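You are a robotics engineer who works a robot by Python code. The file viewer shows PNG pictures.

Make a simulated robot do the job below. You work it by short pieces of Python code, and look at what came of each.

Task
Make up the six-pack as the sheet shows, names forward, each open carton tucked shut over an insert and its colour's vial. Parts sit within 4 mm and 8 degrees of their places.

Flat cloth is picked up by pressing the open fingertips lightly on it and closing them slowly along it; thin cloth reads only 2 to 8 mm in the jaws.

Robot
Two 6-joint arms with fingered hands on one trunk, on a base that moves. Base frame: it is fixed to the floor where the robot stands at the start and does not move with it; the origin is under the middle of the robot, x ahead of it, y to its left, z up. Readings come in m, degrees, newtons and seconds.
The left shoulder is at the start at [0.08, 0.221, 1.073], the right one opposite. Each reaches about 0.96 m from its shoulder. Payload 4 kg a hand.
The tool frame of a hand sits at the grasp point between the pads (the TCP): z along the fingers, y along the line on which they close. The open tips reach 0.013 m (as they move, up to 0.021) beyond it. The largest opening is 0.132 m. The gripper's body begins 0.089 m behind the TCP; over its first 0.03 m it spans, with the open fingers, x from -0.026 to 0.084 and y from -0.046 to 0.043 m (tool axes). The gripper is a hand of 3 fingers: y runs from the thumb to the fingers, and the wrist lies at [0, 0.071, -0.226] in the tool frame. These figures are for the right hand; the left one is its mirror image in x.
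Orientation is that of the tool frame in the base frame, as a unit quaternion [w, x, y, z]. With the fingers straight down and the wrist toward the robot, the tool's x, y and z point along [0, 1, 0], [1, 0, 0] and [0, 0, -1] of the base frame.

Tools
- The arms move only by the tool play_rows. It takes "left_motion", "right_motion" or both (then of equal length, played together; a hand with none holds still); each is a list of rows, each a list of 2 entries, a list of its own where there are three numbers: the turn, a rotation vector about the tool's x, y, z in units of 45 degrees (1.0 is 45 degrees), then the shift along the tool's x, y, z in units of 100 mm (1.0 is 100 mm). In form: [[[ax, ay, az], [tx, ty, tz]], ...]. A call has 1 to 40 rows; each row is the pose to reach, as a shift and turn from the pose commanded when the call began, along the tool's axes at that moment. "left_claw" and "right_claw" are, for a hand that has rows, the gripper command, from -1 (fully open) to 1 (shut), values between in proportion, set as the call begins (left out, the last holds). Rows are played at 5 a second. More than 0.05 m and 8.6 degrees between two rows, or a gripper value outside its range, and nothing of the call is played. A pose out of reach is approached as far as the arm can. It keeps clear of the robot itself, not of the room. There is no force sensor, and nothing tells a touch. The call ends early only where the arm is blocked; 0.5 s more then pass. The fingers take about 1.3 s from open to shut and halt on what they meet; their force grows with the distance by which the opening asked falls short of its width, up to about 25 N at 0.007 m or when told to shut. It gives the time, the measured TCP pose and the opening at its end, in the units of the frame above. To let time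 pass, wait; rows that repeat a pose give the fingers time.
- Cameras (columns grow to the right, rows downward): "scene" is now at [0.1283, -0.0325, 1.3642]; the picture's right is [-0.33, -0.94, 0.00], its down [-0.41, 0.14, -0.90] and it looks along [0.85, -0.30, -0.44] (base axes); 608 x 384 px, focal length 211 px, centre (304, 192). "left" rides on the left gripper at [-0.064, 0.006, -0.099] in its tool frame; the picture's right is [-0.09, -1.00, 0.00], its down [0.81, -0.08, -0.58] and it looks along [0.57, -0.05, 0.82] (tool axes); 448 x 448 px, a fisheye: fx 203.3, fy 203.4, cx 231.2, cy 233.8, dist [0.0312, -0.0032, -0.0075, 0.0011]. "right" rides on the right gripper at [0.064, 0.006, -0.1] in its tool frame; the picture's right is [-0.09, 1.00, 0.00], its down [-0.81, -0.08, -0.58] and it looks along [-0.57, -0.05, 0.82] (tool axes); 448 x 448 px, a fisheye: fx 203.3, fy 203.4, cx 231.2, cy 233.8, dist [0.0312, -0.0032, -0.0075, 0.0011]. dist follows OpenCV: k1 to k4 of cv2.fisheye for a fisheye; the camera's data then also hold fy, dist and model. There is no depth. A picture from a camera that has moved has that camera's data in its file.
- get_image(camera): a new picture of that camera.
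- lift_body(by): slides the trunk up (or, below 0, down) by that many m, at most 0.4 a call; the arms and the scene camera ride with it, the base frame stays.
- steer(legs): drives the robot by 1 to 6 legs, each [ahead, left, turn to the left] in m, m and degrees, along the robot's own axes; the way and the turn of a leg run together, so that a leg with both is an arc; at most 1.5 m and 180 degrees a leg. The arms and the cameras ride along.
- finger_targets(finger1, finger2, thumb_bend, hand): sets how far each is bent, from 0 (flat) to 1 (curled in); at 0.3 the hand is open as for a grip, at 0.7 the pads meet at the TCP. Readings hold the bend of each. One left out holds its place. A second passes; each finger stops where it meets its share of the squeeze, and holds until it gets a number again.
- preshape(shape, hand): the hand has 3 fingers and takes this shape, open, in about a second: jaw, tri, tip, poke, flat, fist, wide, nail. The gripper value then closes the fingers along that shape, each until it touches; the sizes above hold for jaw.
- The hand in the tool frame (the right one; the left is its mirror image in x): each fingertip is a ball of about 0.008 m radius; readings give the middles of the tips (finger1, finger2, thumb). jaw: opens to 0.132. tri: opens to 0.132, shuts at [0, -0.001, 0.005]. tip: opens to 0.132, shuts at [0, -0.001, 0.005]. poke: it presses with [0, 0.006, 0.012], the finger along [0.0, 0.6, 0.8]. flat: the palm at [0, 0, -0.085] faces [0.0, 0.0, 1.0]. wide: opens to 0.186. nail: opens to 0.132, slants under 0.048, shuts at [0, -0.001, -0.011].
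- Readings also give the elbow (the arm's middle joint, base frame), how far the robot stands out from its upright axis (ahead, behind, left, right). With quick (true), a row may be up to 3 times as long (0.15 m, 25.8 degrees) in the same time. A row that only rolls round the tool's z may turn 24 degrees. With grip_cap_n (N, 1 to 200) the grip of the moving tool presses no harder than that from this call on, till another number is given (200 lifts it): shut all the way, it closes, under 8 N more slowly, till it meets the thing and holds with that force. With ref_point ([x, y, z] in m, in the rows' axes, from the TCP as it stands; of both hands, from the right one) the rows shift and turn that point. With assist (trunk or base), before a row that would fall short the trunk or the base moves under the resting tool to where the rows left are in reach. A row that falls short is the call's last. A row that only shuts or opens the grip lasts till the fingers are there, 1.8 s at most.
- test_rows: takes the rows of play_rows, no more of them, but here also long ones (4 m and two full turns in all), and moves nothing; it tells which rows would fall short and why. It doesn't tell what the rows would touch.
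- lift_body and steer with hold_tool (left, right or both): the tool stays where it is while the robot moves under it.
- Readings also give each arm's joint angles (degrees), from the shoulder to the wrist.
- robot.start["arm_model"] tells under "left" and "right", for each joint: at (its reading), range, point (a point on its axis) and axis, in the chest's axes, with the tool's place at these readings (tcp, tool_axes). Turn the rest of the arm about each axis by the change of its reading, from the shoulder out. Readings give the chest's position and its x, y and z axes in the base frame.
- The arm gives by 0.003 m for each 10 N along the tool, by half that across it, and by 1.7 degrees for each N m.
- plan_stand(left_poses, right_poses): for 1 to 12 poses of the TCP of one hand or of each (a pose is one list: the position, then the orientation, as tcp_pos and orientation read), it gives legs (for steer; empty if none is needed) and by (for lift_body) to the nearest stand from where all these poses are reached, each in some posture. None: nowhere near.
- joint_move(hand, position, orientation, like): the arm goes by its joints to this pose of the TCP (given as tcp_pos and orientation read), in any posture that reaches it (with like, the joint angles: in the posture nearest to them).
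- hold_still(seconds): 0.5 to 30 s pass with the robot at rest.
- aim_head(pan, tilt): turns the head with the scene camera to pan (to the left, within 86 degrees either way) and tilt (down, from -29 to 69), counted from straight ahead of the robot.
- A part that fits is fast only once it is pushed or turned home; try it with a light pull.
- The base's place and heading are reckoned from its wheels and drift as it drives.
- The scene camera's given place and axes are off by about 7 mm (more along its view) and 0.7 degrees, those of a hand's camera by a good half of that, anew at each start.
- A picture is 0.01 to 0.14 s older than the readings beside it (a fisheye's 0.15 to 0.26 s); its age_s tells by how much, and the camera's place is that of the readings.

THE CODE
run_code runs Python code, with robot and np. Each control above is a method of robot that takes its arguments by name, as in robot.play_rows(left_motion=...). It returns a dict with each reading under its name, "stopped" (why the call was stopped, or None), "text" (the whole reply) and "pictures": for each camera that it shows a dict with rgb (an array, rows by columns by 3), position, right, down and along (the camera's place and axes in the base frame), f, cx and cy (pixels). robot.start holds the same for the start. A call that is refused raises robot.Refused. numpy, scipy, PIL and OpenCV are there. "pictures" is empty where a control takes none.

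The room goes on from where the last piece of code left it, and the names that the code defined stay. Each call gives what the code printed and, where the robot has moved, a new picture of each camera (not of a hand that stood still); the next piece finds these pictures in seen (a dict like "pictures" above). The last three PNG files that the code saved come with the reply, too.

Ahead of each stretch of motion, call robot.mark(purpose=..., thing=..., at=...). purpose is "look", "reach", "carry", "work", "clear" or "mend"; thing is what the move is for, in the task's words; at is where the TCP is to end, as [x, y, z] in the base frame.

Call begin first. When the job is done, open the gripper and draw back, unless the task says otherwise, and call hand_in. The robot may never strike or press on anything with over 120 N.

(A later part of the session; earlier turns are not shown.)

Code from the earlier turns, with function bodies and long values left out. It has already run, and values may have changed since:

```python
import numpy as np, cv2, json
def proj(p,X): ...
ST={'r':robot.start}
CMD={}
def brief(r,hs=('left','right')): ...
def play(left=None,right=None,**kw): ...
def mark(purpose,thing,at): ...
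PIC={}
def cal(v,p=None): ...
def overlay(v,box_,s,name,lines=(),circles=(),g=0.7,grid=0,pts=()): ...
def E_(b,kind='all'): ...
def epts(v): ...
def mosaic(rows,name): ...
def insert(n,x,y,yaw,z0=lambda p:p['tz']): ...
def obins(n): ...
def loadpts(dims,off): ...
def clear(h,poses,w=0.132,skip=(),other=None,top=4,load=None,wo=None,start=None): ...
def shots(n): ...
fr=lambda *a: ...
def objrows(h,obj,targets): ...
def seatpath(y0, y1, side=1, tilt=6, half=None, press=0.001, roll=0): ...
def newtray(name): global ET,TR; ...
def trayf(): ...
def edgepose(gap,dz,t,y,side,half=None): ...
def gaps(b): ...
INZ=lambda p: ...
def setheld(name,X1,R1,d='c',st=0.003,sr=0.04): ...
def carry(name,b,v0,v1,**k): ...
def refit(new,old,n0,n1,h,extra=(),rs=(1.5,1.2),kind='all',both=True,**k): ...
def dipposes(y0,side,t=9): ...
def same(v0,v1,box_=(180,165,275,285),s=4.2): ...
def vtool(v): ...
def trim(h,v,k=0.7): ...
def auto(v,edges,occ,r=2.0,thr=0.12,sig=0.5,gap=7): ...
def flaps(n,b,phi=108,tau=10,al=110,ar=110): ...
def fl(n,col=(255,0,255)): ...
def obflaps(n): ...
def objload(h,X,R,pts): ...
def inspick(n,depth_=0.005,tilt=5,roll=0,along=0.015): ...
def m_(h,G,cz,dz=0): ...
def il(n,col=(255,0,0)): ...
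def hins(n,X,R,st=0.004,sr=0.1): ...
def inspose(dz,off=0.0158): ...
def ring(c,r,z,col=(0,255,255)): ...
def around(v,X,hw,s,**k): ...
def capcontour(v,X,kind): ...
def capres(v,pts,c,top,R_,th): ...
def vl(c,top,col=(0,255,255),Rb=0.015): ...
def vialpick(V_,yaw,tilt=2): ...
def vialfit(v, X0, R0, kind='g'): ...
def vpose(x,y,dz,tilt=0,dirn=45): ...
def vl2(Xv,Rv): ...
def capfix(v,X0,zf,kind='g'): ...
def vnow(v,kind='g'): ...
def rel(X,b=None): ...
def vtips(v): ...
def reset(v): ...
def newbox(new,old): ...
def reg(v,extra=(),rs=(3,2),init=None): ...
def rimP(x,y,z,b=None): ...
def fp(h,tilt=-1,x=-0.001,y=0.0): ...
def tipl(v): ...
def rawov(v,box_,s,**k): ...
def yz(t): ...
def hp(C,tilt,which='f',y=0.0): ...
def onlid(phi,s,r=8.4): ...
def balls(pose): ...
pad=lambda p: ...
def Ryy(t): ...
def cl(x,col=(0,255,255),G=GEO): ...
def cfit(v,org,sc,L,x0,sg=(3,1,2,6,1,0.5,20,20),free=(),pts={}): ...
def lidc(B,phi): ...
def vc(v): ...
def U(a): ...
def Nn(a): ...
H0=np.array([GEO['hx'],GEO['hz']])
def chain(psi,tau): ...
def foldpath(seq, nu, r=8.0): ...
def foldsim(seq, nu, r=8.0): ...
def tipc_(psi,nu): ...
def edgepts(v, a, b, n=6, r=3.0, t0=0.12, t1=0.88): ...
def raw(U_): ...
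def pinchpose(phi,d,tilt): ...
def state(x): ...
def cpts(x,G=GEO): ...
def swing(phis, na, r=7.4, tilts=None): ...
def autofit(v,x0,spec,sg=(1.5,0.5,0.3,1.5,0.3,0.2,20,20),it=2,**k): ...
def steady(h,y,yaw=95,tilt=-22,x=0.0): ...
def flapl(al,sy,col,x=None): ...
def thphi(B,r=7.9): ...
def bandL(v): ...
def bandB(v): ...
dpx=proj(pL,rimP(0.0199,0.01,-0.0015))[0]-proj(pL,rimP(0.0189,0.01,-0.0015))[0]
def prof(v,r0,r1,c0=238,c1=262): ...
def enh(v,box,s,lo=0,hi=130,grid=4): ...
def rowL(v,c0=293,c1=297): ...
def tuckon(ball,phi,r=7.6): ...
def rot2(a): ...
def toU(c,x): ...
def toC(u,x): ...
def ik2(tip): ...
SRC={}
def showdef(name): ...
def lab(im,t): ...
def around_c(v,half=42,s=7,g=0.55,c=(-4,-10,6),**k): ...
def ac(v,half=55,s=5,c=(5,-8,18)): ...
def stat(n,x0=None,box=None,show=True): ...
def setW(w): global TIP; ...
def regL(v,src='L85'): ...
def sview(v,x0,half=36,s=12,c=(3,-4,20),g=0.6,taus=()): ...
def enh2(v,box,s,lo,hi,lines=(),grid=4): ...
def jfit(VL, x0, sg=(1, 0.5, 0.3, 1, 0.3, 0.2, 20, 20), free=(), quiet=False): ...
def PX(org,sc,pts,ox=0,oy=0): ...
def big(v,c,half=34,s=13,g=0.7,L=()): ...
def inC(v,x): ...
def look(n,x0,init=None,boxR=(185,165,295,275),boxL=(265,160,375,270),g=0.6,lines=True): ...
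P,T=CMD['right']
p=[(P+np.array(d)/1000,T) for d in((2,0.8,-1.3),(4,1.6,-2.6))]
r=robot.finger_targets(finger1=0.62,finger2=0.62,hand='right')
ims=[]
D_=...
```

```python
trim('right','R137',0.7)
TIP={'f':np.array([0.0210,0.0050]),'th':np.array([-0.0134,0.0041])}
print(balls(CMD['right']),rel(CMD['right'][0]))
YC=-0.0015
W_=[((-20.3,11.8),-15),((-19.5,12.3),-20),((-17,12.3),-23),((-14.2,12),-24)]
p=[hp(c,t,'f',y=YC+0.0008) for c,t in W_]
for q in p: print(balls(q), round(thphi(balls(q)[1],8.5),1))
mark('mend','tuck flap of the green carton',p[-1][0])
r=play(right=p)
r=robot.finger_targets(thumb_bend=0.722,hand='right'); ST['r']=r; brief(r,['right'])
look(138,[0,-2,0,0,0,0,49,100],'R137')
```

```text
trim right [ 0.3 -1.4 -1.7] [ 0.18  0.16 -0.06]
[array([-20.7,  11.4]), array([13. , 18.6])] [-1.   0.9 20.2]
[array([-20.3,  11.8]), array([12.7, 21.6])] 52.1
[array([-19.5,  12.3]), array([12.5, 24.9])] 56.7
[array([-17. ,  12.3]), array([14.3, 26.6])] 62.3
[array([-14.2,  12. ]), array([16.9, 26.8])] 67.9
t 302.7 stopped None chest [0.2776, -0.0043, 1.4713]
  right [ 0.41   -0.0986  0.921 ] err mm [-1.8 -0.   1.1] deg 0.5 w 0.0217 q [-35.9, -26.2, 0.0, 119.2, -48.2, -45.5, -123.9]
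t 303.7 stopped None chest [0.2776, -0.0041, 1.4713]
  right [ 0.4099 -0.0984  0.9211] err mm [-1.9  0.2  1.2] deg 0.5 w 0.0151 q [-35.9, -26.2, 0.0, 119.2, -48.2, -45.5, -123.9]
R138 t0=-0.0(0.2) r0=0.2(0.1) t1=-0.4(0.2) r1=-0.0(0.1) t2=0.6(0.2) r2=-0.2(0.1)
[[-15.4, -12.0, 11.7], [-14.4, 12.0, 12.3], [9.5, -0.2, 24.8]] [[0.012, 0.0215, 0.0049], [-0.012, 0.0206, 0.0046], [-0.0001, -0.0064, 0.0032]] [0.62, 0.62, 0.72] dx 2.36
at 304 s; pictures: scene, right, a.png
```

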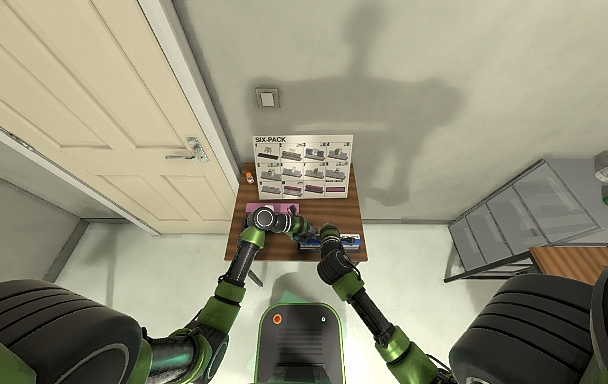

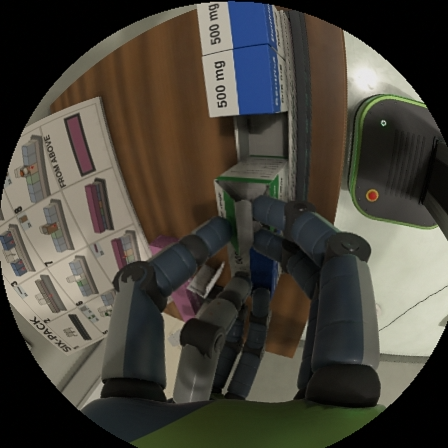

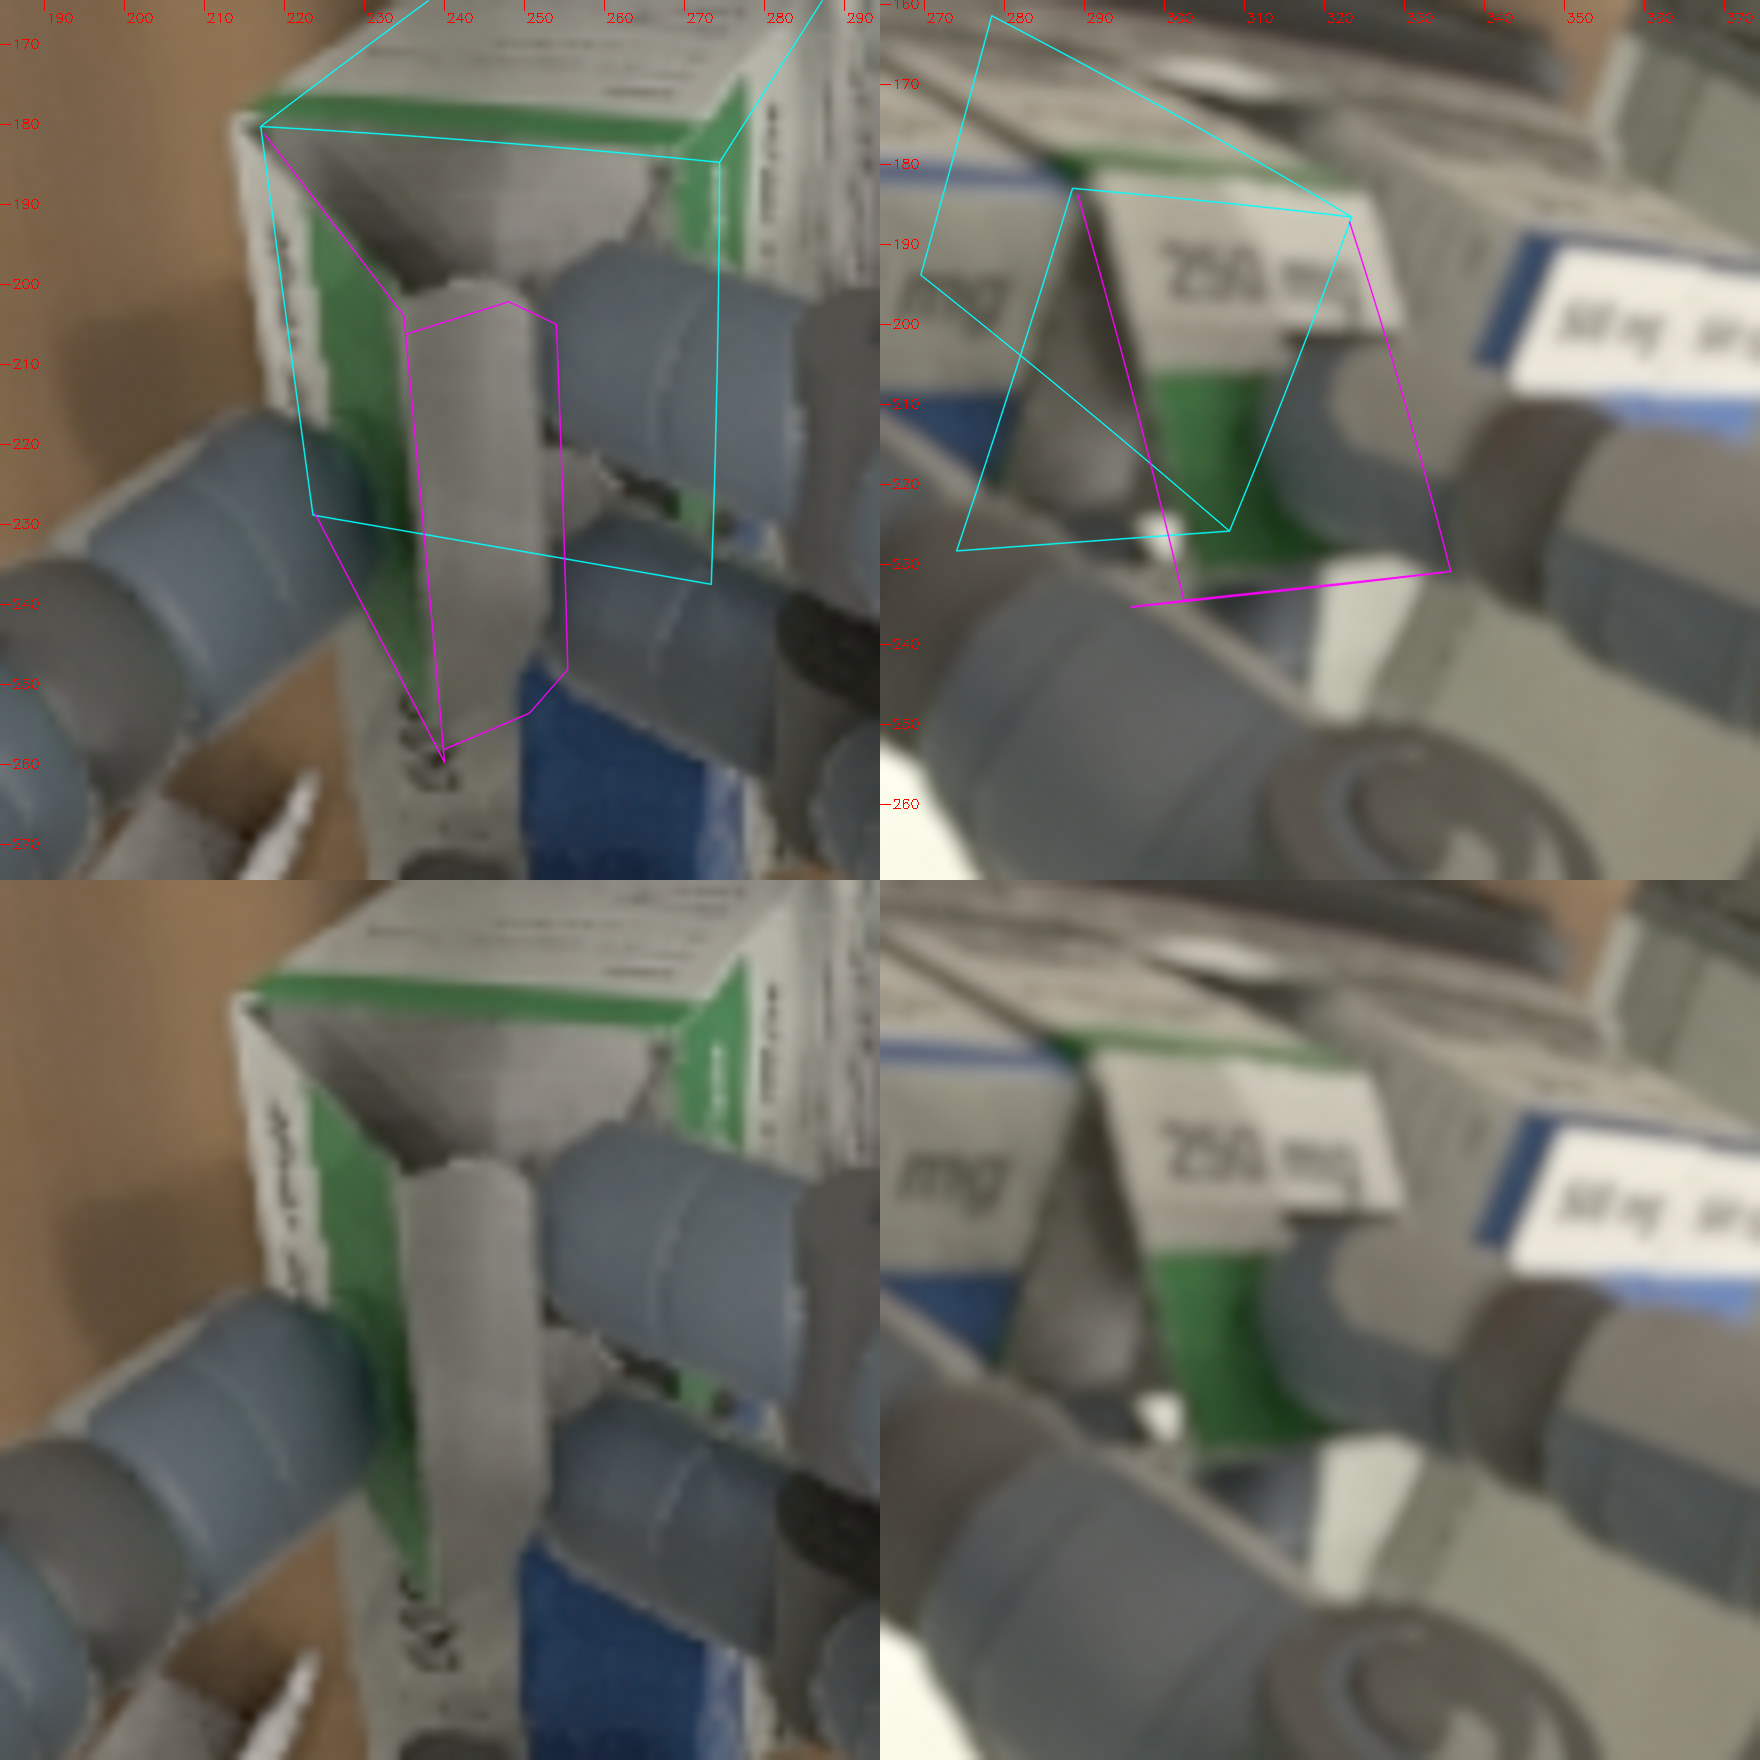

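```python
o=(185,165); ol=(265,160)
VL={'R138':{'BRT-FRT':PX(o,8,[(290,118),(480,133),(660,148)]),'hR-hL':PX(o,8,[(240,180),(265,380)]),'FRT-FLT':PX(o,8,[(672,180),(676,230)]),'eL-eR':PX(o,8,[(402,330),(420,540),(436,710)]),'tL-tR':PX(o,8,[(532,340),(545,490),(553,620)]),'nR-mR':PX(o,8,[(420,292),(470,278)]),'hR-eR':PX(o,8,[(312,200),(385,275)]),'hL-eL':PX(o,8,[(375,615),(420,720)])},
    'L138':{'eL-eR':PX(ol,8,[(1220,570),(1300,563)],880),'hL-eL':PX(ol,8,[(1105,220),(1150,380),(1185,520)],880),'hR-hL':PX(ol,8,[(1120,167),(1270,180)],880),'hR-eR':PX(ol,8,[(1378,220),(1402,310)],880)}}
x138=jfit(VL,[3,-3,0,3,0,0,48,100],sg=(2,1.5,1,2,1,1.5,20,20))
def rep2(v,x):
    B=inC(v,x); E,Tp,psi=state(x); g_=x[6]-x[7]
    print('balls',B.tolist(),'E',np.round(E,1),'tip',np.round(Tp,1),'psi %.1f'%psi,'tipdist',[round(np.linalg.norm(b[[0,2]]-Tp),1) for b in B[:2]],'along/normal',[np.round([(b[[0,2]]-E)@U(g_),(b[[0,2]]-E)@Nn(g_)],1).tolist() for b in B[:2]],'thumb n %.1f'%((B[2][[0,2]]-H0)@Nn(x[6])))
rep2('R138',x138); print(SRC[215][:700])
```

```text
dx=3.0(0.2) dy=-3.3(0.2) dz=0.8(0.3) pitch=2.5(1.0) yaw=0.1(0.3) roll=-0.1(0.5) phi=42.7(0.9) tau=102.4(1.9) {'R138:hL-eL': [-1.5, 0.9], 'L138:hL-eL': [0.7, -0.3, -1.0]}
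balls [[-18.8, -8.8, 10.1], [-18.0, 15.2, 10.8], [5.4, 3.1, 24.3]] E [-8.6 25.2] tip [-14.1  15.8] psi 25.4 tipdist [np.float64(7.4), np.float64(6.3)] along/normal [[18.3, 1.2], [17.2, 0.9]] thumb n 8.8

mark('mend','green carton tuck flap',p[-1][0])
r=play(right=p+[p[-1]])
shots(113); reg('R113',rs=(3,2,1.5))
print([rel(t) for t in vtips('R113')], r['right_fingertips'],r['right_bend'],'dx',round((bandL('L113')-bandL('L85'))/dpx[1],2))
x0=[-1,-0.8,0.6,0,0,0,28,30]
mosaic([[overlay('R113',(170,165,270,265),9,None,g=0.55,lines=cl(x0)),overlay('L113',(260,170,350,260),9,None,g=0.6,grid=4)]],'a.png')
at 304 s; pictures: none, as the robot has not moved
```

```python
TIP={'f':np.array([0.0210,0.0050]),'th':np.array([-0.0060,0.0038])}
c0=balls(CMD['right'])[0]; yy=(CMD['right'][0]-rimP(0,0,0))[1]
W_=[((-3,-0.8),-25,0.0008),((-6,-0.8),-26,0.0015),((-9,-0.6),-27,0.0018),((-11.5,0.2),-27.5,0.0018),((-13.5,1.0),-27.5,0.0018),((-15,1.6),-27.5,0.0018)]
p=[hp(c0+d,t,'f',y=yy+dy) for d,t,dy in W_]
r=play(right=p+[p[-1]]*3)
look(139,[-5,-2,1.5,-5,0,0,38,75],'R138')
```

```text
t 305.6 stopped None chest [0.2776, -0.0044, 1.4713]
  right [ 0.3942 -0.0972  0.9235] err mm [-1.7 -0.4  1. ] deg 0.5 w 0.0151 q [-41.1, -29.2, 0.0, 119.9, -57.7, -46.3, -113.9]
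R139 t0=0.5(0.2) r0=0.0(0.1) t1=1.4(0.3) r1=-0.0(0.1) t2=1.0(0.2) r2=-0.3(0.1)
[[-30.7, -10.6, 14.6], [-29.9, 13.4, 15.4], [-6.8, 1.3, 29.2]] [[0.012, 0.0215, 0.0049], [-0.012, 0.0206, 0.0046], [-0.0001, -0.0064, 0.0032]] [0.62, 0.62, 0.72] dx -0.29
at 306 s; pictures: scene, right, a.png
```

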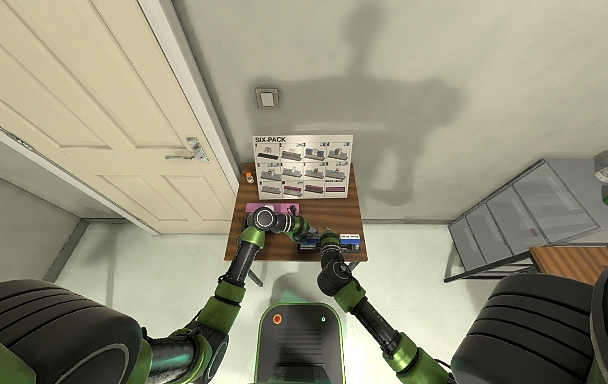

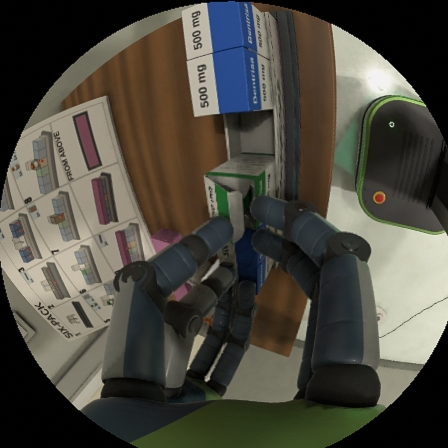

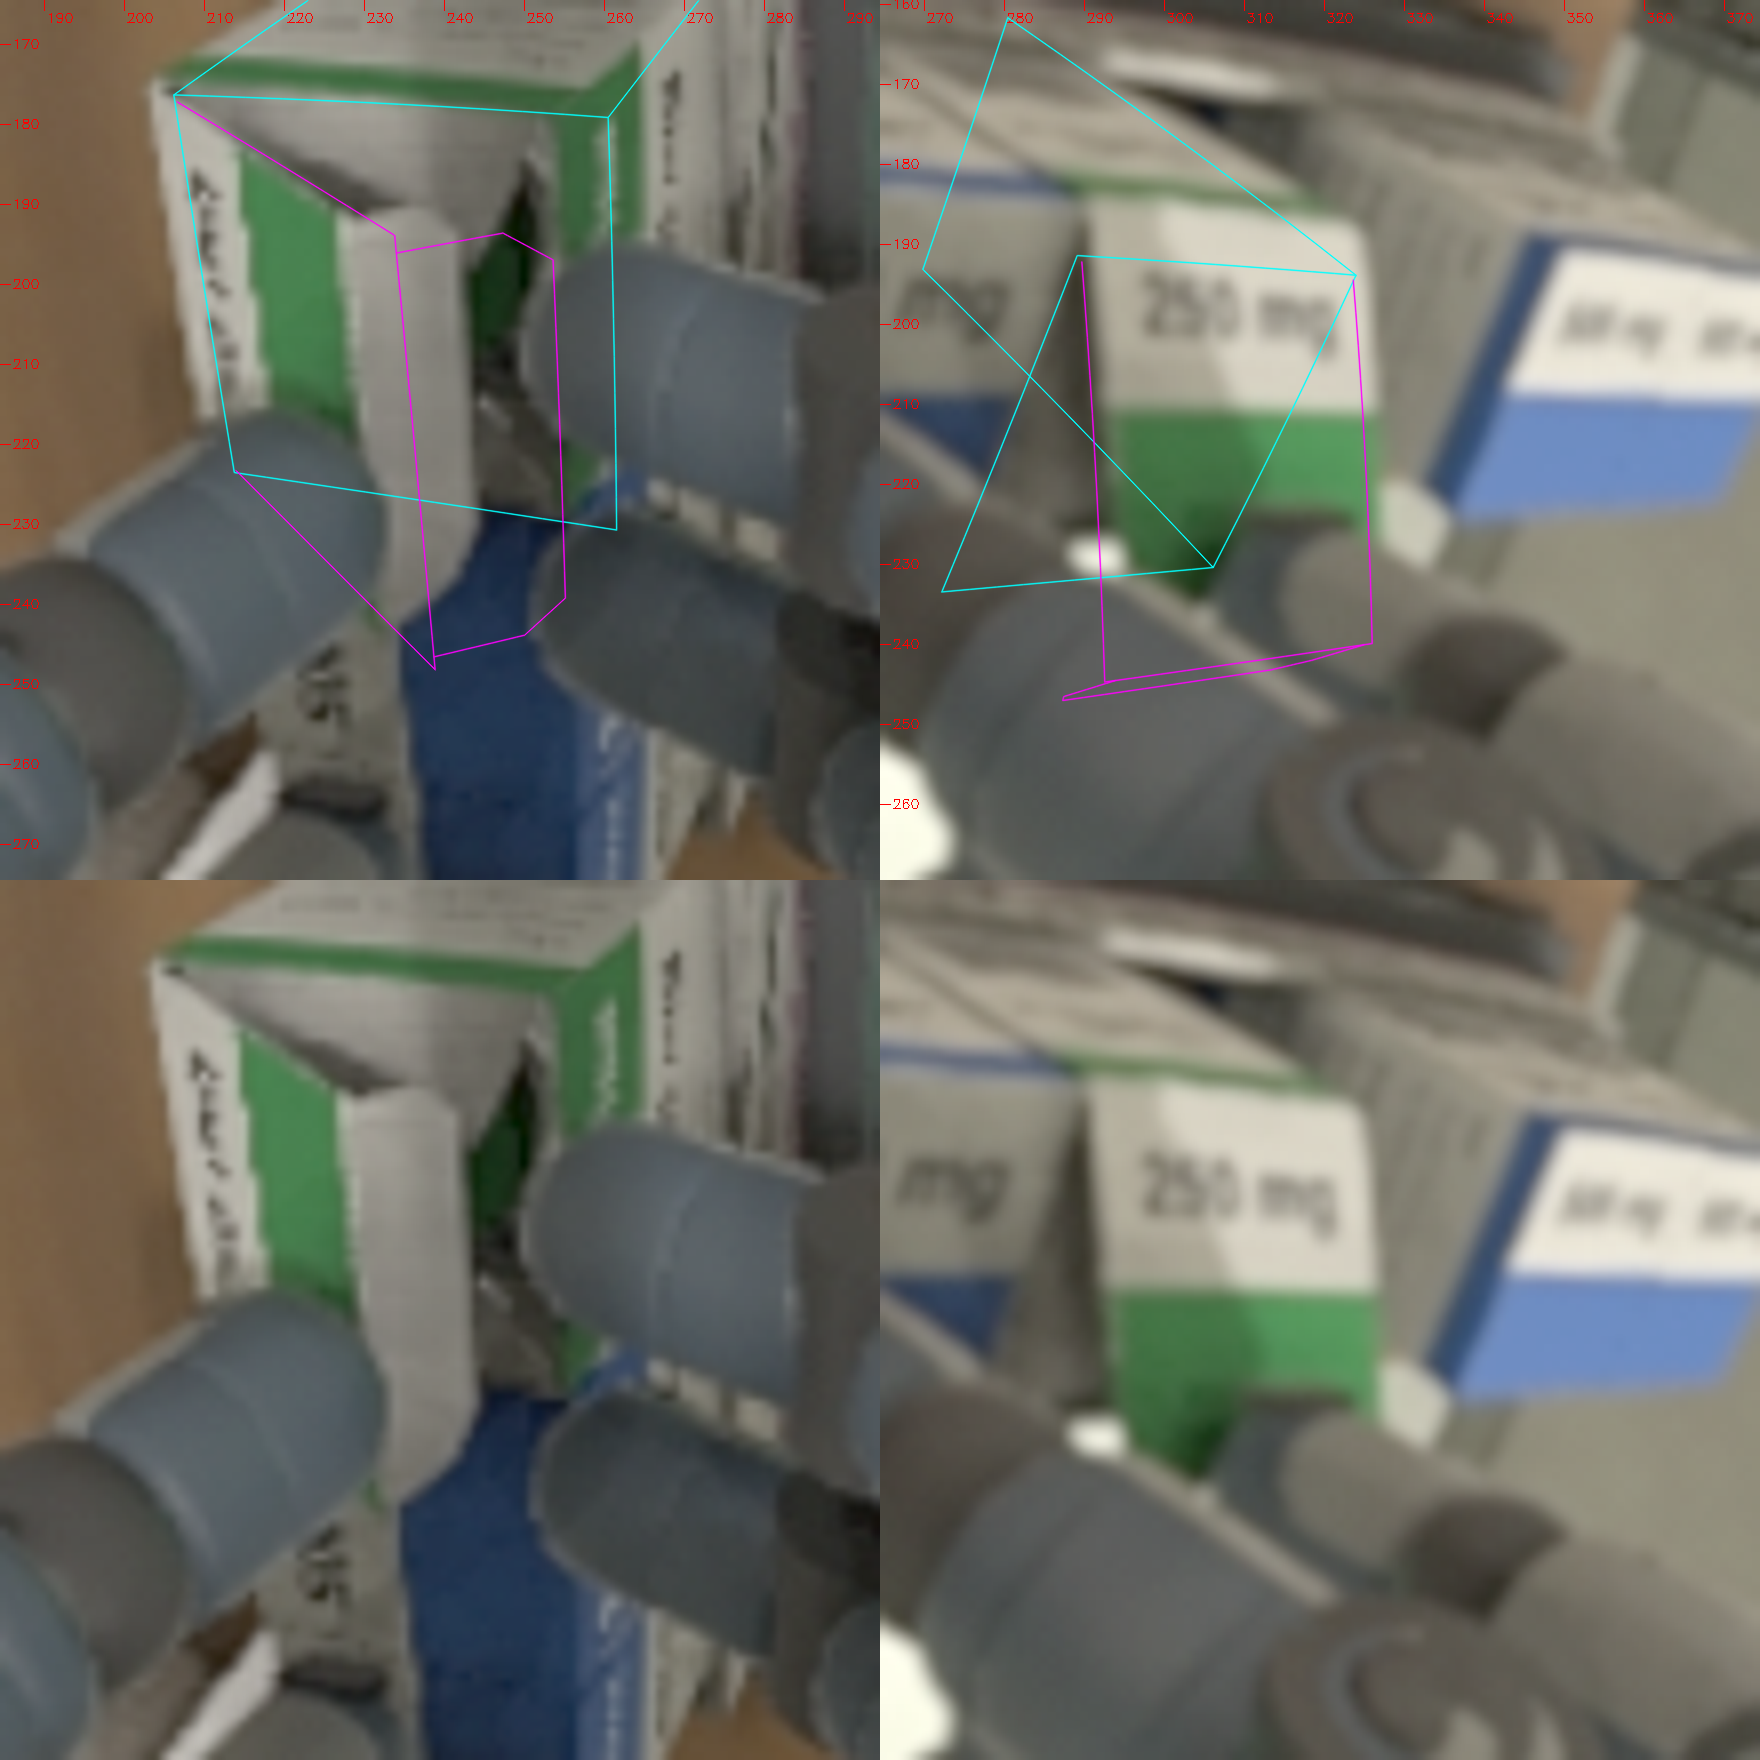

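```python
trim('right','R139',0.7)
print(balls(CMD['right']),rel(CMD['right'][0]))
YC=-0.0025
W_=[((-6.8,27),-22),((-6.6,24.3),-16),((-6.2,21.8),-10),((-5.7,19.6),-4.5),((-5.3,18.2),-1)]
p=[hp(c,t,'th',y=yv) for (c,t),yv in zip(W_,(0.0008,0.0003,-0.0002,-0.0006,-0.0008))]
for q in p: print(balls(q), round(thphi(balls(q)[1],9.8),1))
mark('mend','green carton lid',p[-1][0])
r=play(right=p)
look(140,[0,-2.5,0,0,0,0,18,100],'R139',boxR=(175,155,285,265))
```

```text
trim right [-1.1  0.1  1.3] [ 0.15 -0.48 -0.12]
[array([-29.9,  14.5]), array([-6.5, 28.1])] [-13.6   1.2  28.7]
[array([-31.4,  15.8]), array([-6.8, 27. ])] 31.1
[array([-32.2,  15.7]), array([-6.6, 24.3])] 27.3
[array([-32.6,  15.9]), array([-6.2, 21.8])] 23.6
[array([-32.5,  16.3]), array([-5.7, 19.6])] 20.1
[array([-32.3,  16.5]), array([-5.3, 18.2])] 17.7
t 307.2 stopped None chest [0.2779, -0.0043, 1.4713]
  right [ 0.3962 -0.0991  0.9172] err mm [-1.2 -0.4  0.5] deg 0.4 w 0.0147 q [-27.2, -16.8, 0.0, 119.9, -19.0, -66.6, -150.7]
R140 t0=-1.7(0.2) r0=0.2(0.1) t1=0.6(0.3) r1=0.2(0.1) t2=0.8(0.2) r2=-0.2(0.1)
[[-32.5, -12.1, 16.3], [-31.5, 11.9, 16.7], [-4.6, -0.1, 18.6]] [[0.012, 0.0215, 0.0049], [-0.012, 0.0206, 0.0046], [-0.0001, -0.0064, 0.0032]] [0.62, 0.62, 0.72] dx -0.49
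at 307 s; pictures: scene, right, a.png
```

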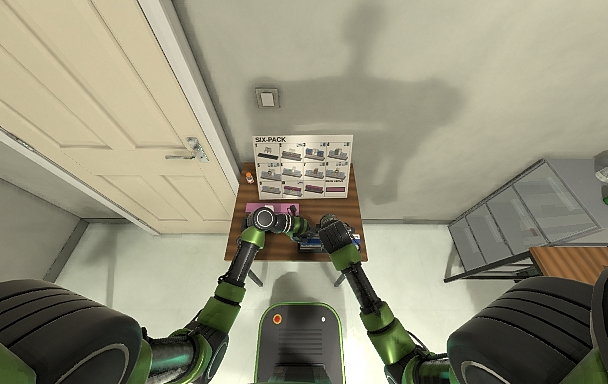

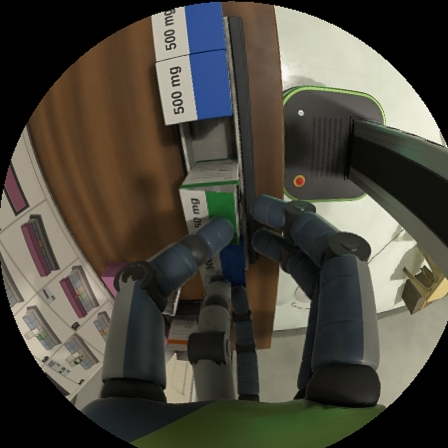

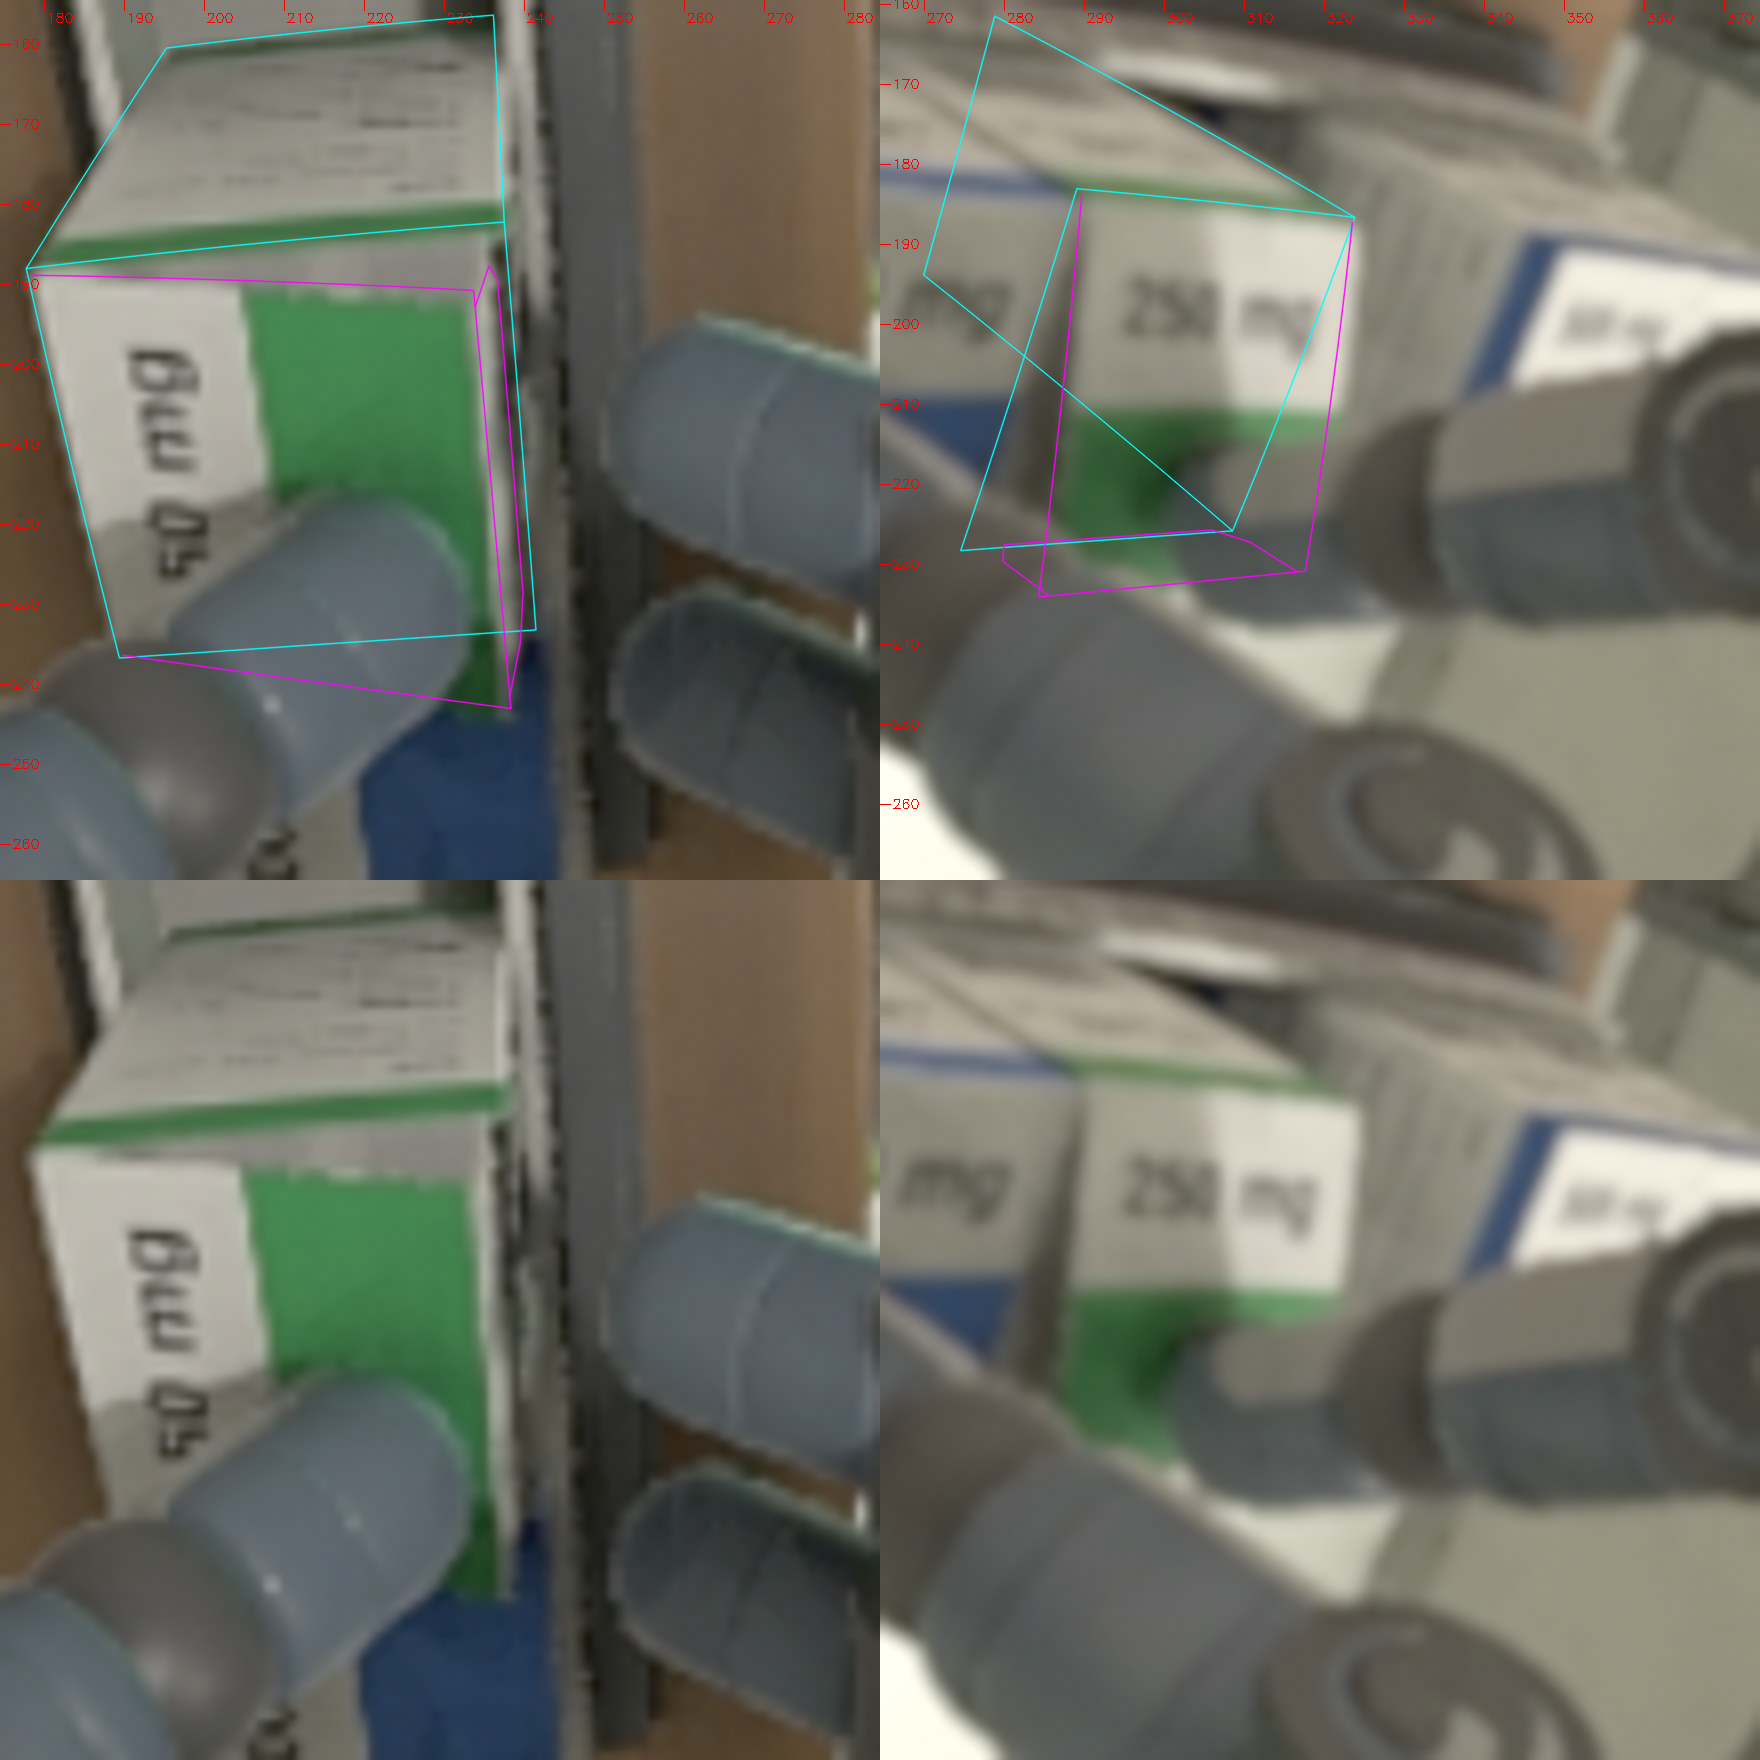

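```python
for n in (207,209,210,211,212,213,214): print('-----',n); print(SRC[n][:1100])
for n in range(105,115):
    v='R%d'%n; P,T=vtool(v); tz=T[:,2]
    print(v,[rel(t)[[0,2]].tolist() for t in vtips(v)],'tilt %.1f'%np.degrees(np.arctan2(-tz[0],-tz[2])),'tips',np.round(PIC[v]['tips'][:,1]*1000,1).tolist(),'dx',round((bandL('L%d'%n)-bandL('L85'))/dpx[1],2))
for v in ('R81','R82','R83','R84'): print(v,[rel(t)[[0,2]].tolist() for t in vtips(v)])
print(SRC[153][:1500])
```

```text
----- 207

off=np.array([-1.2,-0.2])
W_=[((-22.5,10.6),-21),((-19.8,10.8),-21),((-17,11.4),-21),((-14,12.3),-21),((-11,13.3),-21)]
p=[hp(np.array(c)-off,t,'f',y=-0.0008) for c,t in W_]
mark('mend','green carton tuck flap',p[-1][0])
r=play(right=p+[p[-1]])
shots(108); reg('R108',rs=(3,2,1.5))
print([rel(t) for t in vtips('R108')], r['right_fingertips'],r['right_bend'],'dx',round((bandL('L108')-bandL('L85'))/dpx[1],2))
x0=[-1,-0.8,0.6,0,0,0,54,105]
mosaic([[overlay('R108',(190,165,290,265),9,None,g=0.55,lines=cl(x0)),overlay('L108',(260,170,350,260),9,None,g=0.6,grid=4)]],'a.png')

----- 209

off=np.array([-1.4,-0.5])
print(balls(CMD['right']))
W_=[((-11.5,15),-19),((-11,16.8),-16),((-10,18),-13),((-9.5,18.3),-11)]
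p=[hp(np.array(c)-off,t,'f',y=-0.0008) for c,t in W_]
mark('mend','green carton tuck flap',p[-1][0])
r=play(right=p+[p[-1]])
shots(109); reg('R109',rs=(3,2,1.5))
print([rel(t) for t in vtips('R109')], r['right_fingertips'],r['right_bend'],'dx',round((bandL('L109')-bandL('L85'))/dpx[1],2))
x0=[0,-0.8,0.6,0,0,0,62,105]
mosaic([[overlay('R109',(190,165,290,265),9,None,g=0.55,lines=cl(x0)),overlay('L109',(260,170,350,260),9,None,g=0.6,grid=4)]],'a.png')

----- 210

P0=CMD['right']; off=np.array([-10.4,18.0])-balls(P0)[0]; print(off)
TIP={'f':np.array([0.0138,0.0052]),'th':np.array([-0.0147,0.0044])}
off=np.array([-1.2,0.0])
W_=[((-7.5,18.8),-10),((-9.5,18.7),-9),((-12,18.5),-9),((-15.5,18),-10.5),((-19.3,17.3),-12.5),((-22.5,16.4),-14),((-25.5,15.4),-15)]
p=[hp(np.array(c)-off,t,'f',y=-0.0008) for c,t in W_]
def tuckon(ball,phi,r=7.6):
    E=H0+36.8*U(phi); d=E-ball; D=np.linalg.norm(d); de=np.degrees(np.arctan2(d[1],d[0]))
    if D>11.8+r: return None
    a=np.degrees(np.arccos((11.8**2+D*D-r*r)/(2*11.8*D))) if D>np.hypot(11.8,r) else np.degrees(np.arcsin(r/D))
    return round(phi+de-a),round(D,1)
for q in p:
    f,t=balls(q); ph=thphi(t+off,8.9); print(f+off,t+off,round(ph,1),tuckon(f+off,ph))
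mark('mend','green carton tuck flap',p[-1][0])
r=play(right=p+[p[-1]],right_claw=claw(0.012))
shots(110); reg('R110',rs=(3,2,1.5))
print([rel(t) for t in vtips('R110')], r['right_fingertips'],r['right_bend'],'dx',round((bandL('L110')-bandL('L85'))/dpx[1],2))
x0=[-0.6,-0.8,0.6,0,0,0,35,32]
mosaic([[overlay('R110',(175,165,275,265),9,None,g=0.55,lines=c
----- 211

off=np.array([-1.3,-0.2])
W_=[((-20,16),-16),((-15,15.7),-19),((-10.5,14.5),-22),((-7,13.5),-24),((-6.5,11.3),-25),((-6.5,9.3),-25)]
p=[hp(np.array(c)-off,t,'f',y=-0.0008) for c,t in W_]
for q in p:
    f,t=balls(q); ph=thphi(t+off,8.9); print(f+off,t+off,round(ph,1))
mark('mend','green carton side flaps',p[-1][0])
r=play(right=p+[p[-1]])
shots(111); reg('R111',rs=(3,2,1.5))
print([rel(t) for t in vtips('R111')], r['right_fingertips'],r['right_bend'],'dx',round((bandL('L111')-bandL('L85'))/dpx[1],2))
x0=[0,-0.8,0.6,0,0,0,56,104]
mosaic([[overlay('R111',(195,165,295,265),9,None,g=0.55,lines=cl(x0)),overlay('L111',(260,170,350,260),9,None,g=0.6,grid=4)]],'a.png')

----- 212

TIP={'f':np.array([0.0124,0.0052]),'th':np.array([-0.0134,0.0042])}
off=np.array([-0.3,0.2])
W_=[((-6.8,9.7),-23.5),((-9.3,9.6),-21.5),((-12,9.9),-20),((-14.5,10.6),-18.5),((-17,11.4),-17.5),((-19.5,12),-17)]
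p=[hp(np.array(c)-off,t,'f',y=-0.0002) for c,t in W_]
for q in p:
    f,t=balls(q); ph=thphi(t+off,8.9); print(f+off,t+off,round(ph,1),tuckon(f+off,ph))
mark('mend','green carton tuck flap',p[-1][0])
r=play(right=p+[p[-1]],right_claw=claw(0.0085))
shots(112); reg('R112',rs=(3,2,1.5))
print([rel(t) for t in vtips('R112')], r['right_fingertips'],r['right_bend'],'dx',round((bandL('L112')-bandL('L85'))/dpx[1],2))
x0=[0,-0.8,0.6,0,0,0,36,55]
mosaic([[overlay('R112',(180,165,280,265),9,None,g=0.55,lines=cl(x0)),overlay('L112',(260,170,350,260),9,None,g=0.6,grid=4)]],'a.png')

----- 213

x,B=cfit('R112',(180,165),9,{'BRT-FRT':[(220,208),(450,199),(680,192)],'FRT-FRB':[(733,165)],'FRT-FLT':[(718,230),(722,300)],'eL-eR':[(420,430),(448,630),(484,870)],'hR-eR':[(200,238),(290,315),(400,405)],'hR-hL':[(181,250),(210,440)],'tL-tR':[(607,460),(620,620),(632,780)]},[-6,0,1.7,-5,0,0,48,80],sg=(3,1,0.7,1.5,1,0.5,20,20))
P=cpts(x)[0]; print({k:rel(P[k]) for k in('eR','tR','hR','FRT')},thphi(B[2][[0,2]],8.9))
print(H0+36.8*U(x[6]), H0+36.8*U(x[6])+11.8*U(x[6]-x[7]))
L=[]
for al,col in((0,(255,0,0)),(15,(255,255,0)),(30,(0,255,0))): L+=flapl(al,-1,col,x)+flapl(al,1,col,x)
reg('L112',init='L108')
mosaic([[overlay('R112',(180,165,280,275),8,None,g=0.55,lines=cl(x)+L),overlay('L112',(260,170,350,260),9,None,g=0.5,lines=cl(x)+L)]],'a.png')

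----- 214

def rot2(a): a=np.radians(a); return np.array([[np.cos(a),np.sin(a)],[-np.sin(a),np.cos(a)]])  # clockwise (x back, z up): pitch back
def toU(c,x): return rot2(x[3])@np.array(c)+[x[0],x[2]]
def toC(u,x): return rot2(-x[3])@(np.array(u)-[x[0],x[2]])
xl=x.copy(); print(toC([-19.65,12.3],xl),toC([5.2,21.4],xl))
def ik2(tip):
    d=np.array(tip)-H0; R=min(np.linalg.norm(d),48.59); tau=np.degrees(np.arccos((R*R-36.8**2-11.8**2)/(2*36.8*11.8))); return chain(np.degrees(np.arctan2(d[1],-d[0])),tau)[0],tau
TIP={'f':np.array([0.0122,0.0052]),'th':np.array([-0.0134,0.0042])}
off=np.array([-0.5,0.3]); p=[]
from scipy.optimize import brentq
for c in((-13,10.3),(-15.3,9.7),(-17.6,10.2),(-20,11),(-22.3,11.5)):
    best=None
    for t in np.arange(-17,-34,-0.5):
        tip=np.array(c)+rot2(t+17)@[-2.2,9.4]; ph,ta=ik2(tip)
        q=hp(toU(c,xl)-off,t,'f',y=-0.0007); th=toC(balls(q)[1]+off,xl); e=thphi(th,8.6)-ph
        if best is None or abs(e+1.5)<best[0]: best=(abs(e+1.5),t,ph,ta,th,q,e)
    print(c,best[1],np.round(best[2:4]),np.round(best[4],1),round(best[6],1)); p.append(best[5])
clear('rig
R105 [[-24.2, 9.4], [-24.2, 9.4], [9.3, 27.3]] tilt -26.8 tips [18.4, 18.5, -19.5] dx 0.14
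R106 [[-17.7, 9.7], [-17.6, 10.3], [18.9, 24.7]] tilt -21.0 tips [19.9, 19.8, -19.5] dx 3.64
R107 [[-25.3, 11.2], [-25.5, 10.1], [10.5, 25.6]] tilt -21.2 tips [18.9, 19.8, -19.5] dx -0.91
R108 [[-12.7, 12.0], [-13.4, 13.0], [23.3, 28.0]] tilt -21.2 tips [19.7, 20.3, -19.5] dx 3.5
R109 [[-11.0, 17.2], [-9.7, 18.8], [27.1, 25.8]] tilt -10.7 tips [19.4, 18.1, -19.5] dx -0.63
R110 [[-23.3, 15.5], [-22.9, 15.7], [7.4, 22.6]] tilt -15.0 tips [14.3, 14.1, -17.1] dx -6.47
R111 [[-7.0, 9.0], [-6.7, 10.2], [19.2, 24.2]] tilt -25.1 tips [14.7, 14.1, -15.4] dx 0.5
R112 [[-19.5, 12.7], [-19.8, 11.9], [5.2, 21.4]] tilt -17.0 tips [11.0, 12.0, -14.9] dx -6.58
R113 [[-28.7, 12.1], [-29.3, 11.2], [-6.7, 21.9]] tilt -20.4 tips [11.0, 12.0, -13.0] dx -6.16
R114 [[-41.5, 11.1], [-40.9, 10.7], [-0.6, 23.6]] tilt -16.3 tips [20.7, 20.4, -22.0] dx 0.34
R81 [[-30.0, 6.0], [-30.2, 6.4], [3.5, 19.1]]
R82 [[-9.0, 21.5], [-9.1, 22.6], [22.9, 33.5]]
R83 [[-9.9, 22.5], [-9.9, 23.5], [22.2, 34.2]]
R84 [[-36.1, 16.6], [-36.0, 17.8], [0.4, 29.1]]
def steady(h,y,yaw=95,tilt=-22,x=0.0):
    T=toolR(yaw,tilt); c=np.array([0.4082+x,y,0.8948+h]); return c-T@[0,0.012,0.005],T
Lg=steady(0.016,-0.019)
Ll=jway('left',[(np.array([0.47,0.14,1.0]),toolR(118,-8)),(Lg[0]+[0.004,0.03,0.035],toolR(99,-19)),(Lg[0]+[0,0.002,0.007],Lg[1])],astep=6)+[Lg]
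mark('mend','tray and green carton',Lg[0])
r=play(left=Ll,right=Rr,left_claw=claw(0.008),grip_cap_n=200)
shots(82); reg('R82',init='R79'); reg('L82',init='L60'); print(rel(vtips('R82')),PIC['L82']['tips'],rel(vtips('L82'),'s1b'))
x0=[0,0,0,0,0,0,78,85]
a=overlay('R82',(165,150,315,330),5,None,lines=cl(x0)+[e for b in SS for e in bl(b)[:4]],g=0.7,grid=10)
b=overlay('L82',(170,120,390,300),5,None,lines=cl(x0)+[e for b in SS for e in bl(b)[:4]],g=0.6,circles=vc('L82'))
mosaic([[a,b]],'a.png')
at 307 s; pictures: none, as the robot has not moved
```

```python
W_=[((-6.8,16),-2),((-8.5,13.5),-3),((-10,11),-4),((-10.5,8),-4),((-10.5,5.5),-4)]
p=[hp(c,t,'th',y=-0.0012) for c,t in W_]
mark('work','green carton lid',p[-1][0])
r=play(right=p+[p[-1]])
look(141,[0,-2.5,0,0,0,0,0,100],'R140',boxR=(165,160,275,270))
u=proj(cal('R141'),rimP(-0.012,-0.021,0.001))[0].astype(int)
mosaic([[overlay('R141',(u[0]-30,u[1]-14,u[0]+22,u[1]+40),16,None,g=0.7),overlay('L141',(270,175,330,235),14,None,g=0.6)]],'b.png')
```

```text
t 309.0 stopped None chest [0.2782, -0.0042, 1.4714]
  right [ 0.3917 -0.0988  0.908 ] err mm [-0.3  0.3  4.4] deg 0.6 w 0.014 q [-28.8, -19.4, 0.0, 119.6, -22.5, -61.5, -147.0]
R141 t0=-1.6(0.2) r0=0.0(0.1) t1=0.3(0.3) r1=0.4(0.1) t2=0.8(0.2) r2=0.0(0.1)
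[[-36.5, -12.6, 6.4], [-35.5, 11.4, 6.9], [-9.2, -1.0, 10.0]] [[0.012, 0.0215, 0.0049], [-0.012, 0.0206, 0.0046], [0.0002, -0.0059, 0.0035]] [0.62, 0.62, 0.7] dx -0.35
at 309 s; pictures: scene, right, a.png, b.png
```

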